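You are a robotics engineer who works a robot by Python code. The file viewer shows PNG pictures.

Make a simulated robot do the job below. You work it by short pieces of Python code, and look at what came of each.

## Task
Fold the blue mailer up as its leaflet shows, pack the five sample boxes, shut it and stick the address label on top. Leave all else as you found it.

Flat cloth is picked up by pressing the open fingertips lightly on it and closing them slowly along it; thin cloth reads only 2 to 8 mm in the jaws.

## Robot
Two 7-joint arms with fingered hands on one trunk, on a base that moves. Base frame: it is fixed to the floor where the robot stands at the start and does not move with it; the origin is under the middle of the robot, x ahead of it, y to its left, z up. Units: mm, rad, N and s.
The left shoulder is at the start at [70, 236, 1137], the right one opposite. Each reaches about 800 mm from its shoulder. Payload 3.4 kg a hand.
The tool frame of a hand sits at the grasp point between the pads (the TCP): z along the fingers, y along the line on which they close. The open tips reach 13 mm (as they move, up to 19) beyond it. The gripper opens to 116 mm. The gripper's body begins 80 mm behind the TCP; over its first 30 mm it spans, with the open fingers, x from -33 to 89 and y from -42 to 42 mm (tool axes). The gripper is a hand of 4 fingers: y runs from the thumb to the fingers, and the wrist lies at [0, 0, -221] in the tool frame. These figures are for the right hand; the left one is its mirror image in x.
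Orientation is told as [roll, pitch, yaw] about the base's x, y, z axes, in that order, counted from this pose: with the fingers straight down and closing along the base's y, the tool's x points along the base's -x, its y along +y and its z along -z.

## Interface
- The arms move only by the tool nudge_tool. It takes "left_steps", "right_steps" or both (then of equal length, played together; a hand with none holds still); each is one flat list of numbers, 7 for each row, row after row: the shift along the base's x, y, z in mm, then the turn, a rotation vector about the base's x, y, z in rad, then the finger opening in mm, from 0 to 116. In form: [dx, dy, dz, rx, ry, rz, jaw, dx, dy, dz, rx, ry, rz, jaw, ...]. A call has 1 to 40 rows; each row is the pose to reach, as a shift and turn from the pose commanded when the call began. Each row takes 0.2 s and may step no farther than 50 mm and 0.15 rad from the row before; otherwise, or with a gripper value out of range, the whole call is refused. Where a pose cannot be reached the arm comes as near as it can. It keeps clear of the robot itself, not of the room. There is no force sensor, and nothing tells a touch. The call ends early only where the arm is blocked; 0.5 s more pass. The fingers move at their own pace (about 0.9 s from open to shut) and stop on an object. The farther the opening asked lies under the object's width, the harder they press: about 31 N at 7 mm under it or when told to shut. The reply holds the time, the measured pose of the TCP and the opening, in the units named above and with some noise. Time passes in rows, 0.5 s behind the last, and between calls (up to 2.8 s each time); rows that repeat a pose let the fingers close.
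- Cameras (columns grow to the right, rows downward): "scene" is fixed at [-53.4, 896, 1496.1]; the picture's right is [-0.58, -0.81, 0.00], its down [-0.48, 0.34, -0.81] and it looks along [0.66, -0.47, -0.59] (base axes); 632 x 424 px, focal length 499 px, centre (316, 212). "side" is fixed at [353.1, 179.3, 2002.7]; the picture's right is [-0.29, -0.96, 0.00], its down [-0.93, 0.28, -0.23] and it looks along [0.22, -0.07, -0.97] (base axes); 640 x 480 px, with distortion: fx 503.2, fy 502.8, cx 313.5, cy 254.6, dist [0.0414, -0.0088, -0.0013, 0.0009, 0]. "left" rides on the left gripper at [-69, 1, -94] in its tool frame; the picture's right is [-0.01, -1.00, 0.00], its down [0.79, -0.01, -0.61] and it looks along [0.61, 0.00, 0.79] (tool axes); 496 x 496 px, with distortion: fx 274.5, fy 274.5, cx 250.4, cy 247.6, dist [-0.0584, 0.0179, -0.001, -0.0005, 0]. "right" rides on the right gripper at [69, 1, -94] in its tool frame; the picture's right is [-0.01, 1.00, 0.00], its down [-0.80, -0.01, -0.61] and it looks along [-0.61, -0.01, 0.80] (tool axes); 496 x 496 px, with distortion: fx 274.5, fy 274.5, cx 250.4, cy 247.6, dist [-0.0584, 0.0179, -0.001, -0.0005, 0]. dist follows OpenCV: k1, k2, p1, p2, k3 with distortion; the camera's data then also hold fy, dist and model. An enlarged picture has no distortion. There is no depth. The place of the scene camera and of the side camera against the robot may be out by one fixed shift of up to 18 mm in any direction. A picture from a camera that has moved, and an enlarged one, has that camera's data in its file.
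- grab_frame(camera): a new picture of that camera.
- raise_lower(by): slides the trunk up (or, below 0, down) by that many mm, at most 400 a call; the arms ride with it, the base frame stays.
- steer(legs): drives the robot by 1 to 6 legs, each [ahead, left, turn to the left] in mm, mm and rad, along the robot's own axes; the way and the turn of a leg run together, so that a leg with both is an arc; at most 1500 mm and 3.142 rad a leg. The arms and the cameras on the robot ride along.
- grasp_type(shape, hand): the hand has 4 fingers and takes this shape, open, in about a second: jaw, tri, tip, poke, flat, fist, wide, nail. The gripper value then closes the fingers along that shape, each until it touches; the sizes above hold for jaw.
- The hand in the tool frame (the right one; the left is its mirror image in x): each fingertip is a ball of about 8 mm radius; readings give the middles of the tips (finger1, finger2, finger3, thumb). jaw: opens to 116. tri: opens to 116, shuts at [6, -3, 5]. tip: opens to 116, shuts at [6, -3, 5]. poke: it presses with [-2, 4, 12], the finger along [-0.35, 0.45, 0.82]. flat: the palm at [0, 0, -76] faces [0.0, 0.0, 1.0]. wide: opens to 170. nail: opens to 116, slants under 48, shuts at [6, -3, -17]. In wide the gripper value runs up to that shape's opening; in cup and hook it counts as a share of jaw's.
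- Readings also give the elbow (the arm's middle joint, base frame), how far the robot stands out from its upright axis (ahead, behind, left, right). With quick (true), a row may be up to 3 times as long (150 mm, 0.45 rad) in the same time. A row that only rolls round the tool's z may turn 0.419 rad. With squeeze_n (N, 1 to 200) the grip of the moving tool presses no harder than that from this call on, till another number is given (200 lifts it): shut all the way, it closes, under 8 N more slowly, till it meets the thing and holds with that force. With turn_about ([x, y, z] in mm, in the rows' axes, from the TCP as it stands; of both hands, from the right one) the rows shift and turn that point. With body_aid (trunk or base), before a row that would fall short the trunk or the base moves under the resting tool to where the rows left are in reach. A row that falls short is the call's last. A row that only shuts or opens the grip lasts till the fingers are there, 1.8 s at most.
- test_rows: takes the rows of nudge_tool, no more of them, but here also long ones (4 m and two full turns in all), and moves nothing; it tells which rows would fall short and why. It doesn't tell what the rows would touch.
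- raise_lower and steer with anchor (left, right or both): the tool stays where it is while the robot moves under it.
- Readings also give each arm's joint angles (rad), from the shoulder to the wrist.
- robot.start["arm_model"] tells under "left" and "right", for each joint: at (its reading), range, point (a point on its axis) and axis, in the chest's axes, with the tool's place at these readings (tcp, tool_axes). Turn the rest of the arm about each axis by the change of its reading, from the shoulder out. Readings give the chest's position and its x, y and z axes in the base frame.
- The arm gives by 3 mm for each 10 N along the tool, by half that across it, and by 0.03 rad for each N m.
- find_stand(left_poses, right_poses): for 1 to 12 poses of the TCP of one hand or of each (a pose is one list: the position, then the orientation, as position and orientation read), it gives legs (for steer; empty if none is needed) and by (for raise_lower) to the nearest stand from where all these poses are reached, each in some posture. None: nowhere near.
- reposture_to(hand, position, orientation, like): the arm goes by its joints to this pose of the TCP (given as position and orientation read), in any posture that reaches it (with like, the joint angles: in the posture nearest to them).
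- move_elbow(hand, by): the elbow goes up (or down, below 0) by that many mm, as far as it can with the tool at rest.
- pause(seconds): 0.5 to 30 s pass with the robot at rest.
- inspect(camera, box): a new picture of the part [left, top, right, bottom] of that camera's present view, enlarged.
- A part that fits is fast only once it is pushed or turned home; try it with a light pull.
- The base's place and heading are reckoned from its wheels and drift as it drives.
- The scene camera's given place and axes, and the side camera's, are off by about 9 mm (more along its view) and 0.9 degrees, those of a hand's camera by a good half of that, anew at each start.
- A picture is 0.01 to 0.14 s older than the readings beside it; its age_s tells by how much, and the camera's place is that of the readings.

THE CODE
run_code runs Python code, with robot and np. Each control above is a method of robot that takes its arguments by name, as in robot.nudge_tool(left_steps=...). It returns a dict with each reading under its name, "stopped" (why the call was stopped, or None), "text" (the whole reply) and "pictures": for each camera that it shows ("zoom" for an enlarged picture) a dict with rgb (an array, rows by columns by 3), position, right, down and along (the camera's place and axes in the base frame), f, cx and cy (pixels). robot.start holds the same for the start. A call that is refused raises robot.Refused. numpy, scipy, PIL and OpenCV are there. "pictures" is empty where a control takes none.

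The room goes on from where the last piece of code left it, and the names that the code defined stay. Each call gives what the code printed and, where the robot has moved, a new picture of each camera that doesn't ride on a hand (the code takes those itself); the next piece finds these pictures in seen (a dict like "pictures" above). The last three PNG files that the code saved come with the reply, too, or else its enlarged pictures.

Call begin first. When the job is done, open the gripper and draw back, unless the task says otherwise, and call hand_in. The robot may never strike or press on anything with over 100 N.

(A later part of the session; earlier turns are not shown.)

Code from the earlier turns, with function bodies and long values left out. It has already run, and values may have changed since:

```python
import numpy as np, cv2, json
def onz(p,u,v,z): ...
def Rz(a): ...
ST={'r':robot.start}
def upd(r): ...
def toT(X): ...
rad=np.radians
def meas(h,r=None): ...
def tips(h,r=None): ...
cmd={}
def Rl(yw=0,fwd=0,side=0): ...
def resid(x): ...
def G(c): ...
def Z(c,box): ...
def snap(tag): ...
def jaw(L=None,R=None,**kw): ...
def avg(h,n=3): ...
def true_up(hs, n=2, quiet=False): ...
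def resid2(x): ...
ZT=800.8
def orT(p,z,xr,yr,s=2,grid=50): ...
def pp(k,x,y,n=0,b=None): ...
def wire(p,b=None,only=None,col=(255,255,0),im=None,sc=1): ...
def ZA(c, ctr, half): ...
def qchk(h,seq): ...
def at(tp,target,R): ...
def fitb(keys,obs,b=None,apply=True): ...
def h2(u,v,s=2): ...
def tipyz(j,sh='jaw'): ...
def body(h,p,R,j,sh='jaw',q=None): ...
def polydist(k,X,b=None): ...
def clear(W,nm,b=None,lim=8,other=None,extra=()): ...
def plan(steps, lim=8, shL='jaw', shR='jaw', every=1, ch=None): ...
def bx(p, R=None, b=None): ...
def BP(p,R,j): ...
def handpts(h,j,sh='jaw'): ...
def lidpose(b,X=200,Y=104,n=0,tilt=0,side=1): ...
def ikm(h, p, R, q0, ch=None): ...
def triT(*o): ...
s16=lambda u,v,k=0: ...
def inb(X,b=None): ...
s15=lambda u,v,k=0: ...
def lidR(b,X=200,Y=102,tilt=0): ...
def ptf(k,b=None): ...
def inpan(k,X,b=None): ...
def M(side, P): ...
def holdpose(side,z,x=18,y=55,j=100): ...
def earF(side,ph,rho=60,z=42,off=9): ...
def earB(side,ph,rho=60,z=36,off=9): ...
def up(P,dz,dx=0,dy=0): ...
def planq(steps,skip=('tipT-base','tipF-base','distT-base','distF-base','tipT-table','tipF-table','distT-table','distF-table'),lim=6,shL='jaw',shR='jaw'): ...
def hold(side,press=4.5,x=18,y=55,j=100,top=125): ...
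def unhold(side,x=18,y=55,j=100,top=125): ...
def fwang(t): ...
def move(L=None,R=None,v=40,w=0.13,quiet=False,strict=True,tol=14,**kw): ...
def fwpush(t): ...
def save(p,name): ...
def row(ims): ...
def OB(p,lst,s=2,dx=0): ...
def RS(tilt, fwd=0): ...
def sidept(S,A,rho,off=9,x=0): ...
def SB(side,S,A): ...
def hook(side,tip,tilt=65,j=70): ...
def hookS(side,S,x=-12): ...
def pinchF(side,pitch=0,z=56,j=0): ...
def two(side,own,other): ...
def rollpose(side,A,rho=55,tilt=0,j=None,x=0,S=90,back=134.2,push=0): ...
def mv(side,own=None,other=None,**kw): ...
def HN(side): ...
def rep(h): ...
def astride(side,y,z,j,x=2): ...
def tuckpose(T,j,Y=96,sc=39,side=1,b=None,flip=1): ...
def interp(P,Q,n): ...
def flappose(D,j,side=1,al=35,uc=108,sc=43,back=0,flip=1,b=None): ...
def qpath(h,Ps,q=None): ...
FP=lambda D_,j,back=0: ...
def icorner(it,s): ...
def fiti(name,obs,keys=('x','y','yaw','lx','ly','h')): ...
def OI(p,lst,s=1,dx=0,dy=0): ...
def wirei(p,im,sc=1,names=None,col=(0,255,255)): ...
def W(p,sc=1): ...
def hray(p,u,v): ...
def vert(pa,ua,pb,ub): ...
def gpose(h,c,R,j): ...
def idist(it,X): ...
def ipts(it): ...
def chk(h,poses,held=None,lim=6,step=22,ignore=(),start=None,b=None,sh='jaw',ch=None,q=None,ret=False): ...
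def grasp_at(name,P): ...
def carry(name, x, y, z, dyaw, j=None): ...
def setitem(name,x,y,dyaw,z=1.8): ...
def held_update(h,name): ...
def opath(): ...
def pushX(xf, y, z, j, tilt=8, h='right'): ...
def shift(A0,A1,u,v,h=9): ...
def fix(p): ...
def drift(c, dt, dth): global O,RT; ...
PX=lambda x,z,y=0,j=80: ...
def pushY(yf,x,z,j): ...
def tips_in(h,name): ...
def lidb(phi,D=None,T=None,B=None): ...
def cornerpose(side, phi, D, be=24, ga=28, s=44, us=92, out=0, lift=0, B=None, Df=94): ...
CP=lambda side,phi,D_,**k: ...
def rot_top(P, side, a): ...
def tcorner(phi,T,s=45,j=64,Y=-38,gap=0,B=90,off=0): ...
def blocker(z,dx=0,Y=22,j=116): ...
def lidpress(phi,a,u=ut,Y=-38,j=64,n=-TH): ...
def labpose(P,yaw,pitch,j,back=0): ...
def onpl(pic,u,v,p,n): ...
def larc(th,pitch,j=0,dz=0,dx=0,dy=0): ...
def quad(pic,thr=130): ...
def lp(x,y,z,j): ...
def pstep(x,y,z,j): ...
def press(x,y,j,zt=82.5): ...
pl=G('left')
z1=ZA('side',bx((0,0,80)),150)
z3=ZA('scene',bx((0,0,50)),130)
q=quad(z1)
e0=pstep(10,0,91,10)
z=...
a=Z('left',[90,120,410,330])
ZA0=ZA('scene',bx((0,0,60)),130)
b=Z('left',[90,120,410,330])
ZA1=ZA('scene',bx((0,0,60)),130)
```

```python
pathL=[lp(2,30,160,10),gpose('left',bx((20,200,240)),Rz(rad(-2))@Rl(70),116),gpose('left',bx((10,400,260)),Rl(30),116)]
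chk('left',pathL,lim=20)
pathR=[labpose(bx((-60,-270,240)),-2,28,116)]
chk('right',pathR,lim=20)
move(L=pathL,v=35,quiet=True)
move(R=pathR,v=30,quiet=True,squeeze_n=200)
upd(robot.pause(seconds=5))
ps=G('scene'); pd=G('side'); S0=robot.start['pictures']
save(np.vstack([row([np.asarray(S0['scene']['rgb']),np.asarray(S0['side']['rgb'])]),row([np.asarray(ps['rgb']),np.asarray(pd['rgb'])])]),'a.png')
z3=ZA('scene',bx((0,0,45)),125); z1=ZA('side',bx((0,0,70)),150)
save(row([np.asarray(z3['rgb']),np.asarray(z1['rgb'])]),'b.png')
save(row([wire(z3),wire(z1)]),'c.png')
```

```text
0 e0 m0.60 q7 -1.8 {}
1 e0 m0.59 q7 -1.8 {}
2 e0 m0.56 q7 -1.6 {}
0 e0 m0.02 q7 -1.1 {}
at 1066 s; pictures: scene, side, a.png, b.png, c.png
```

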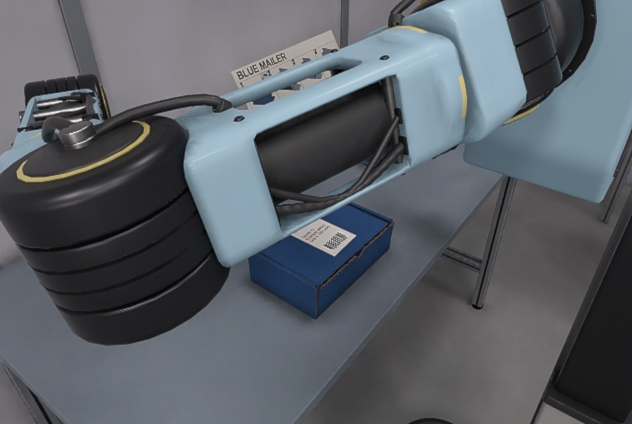

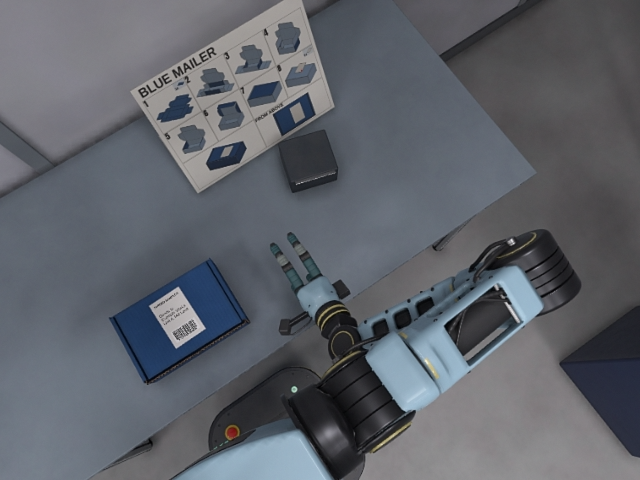

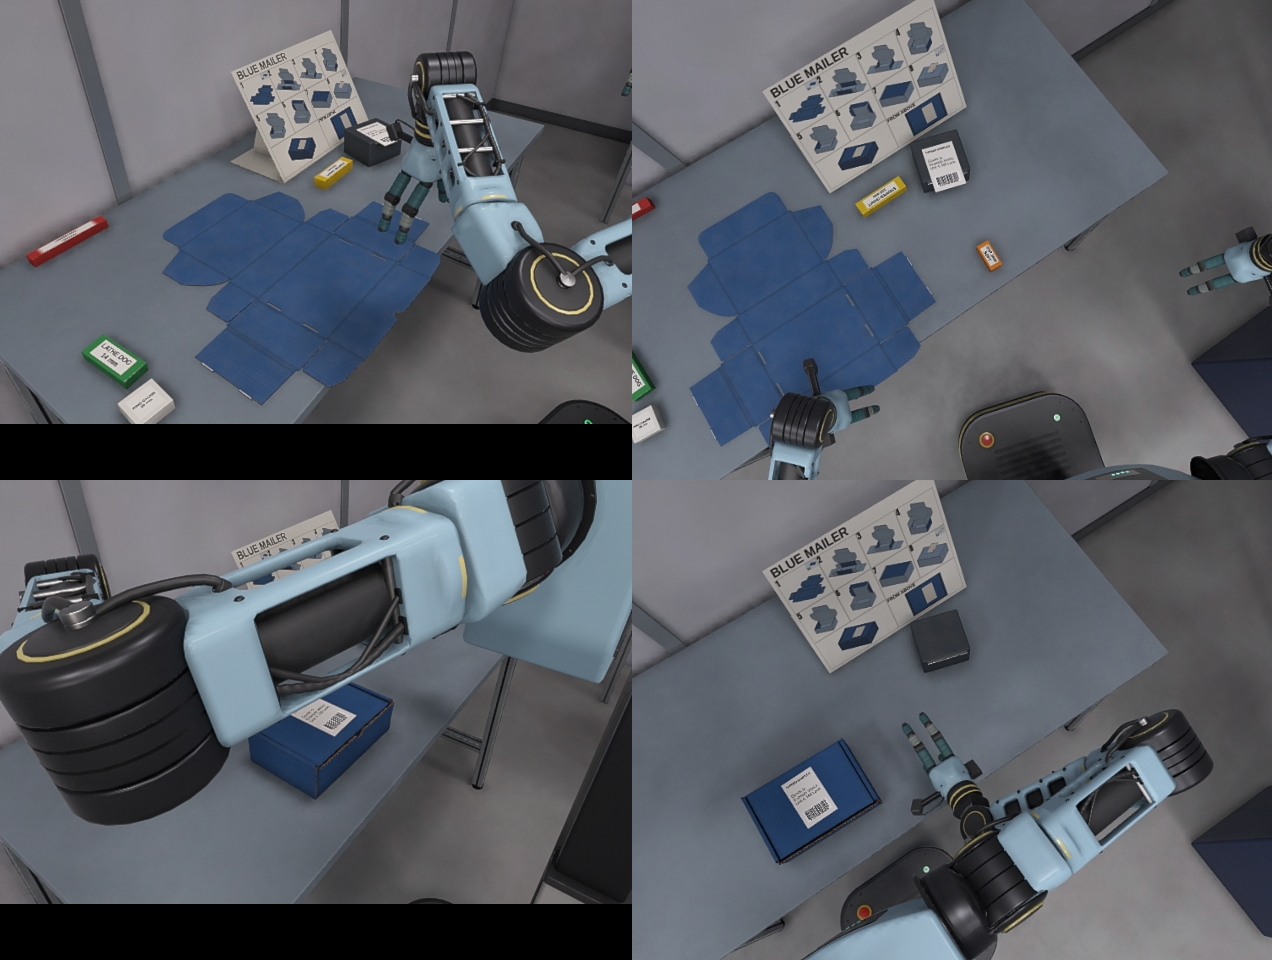

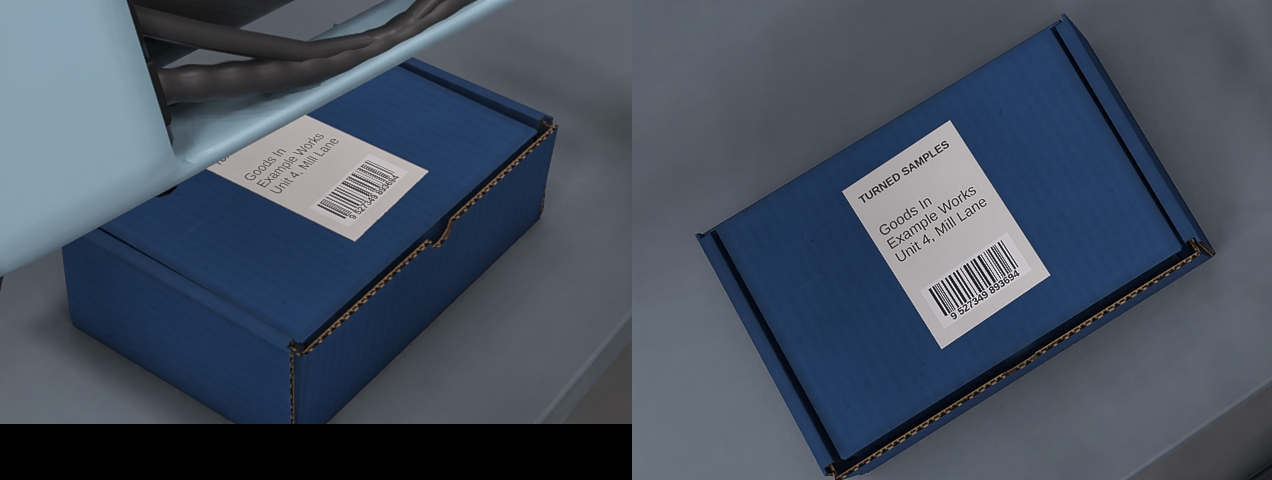

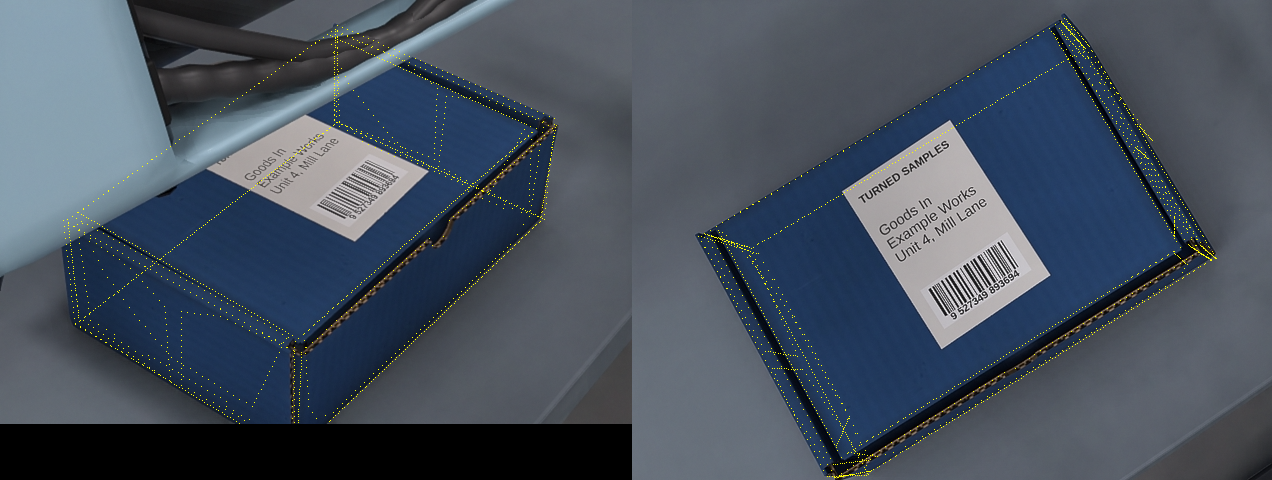

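```python
box=[95,245,265,395]
a=Z('side',box); upd(robot.pause(seconds=20)); b=Z('side',box)
A=np.asarray(a['rgb']).astype(int); B=np.asarray(b['rgb']).astype(int)
print(quad(a).tolist(),quad(b).tolist(),'pixels changed',int((np.abs(A-B).max(2)>40).sum()))
print('widths',ST['r']['left_width'],ST['r']['right_width'],'hands in box frame',inb(meas('left')[0]).round(0),inb(meas('right')[0]).round(0))
save(row([A.astype(np.uint8),B.astype(np.uint8)]),'a.png')
```

```text
[[313, 135], [398, 267], [305, 328], [222, 194]] [[313, 135], [397, 268], [305, 328], [222, 194]] pixels changed 0
widths 115.3 115.8 hands in box frame [ 11. 400. 263.] [ -66. -269.  244.]
at 1086 s; pictures: scene, side, a.png
```

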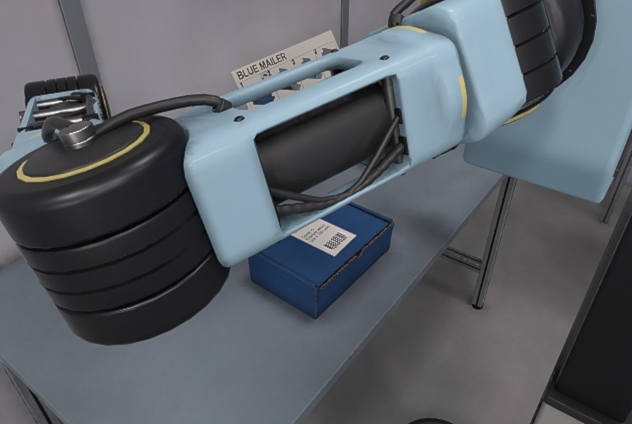

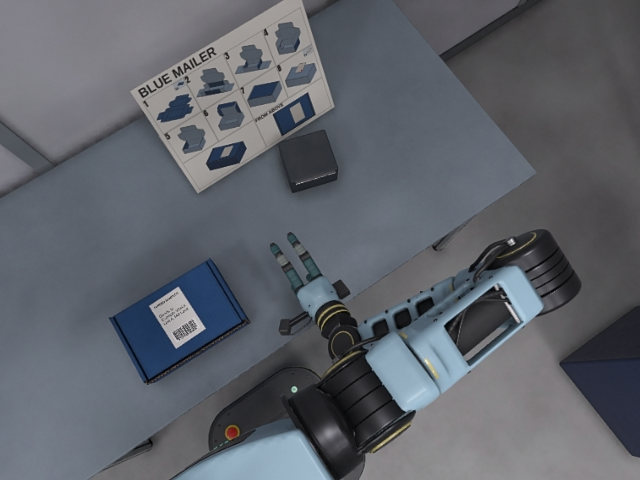

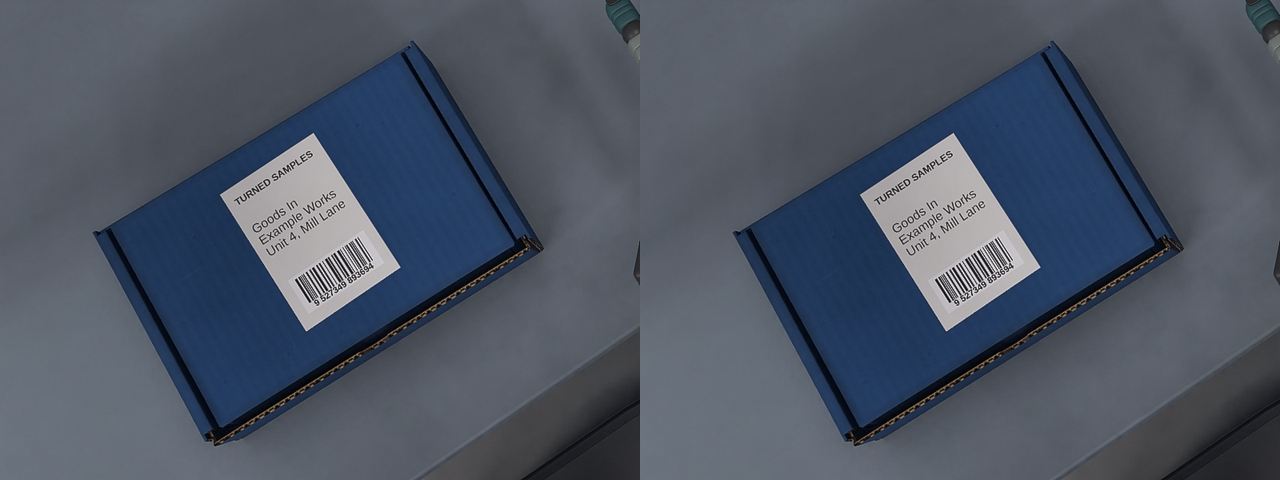

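Request:
hand_in()

```text
Handed in.
```

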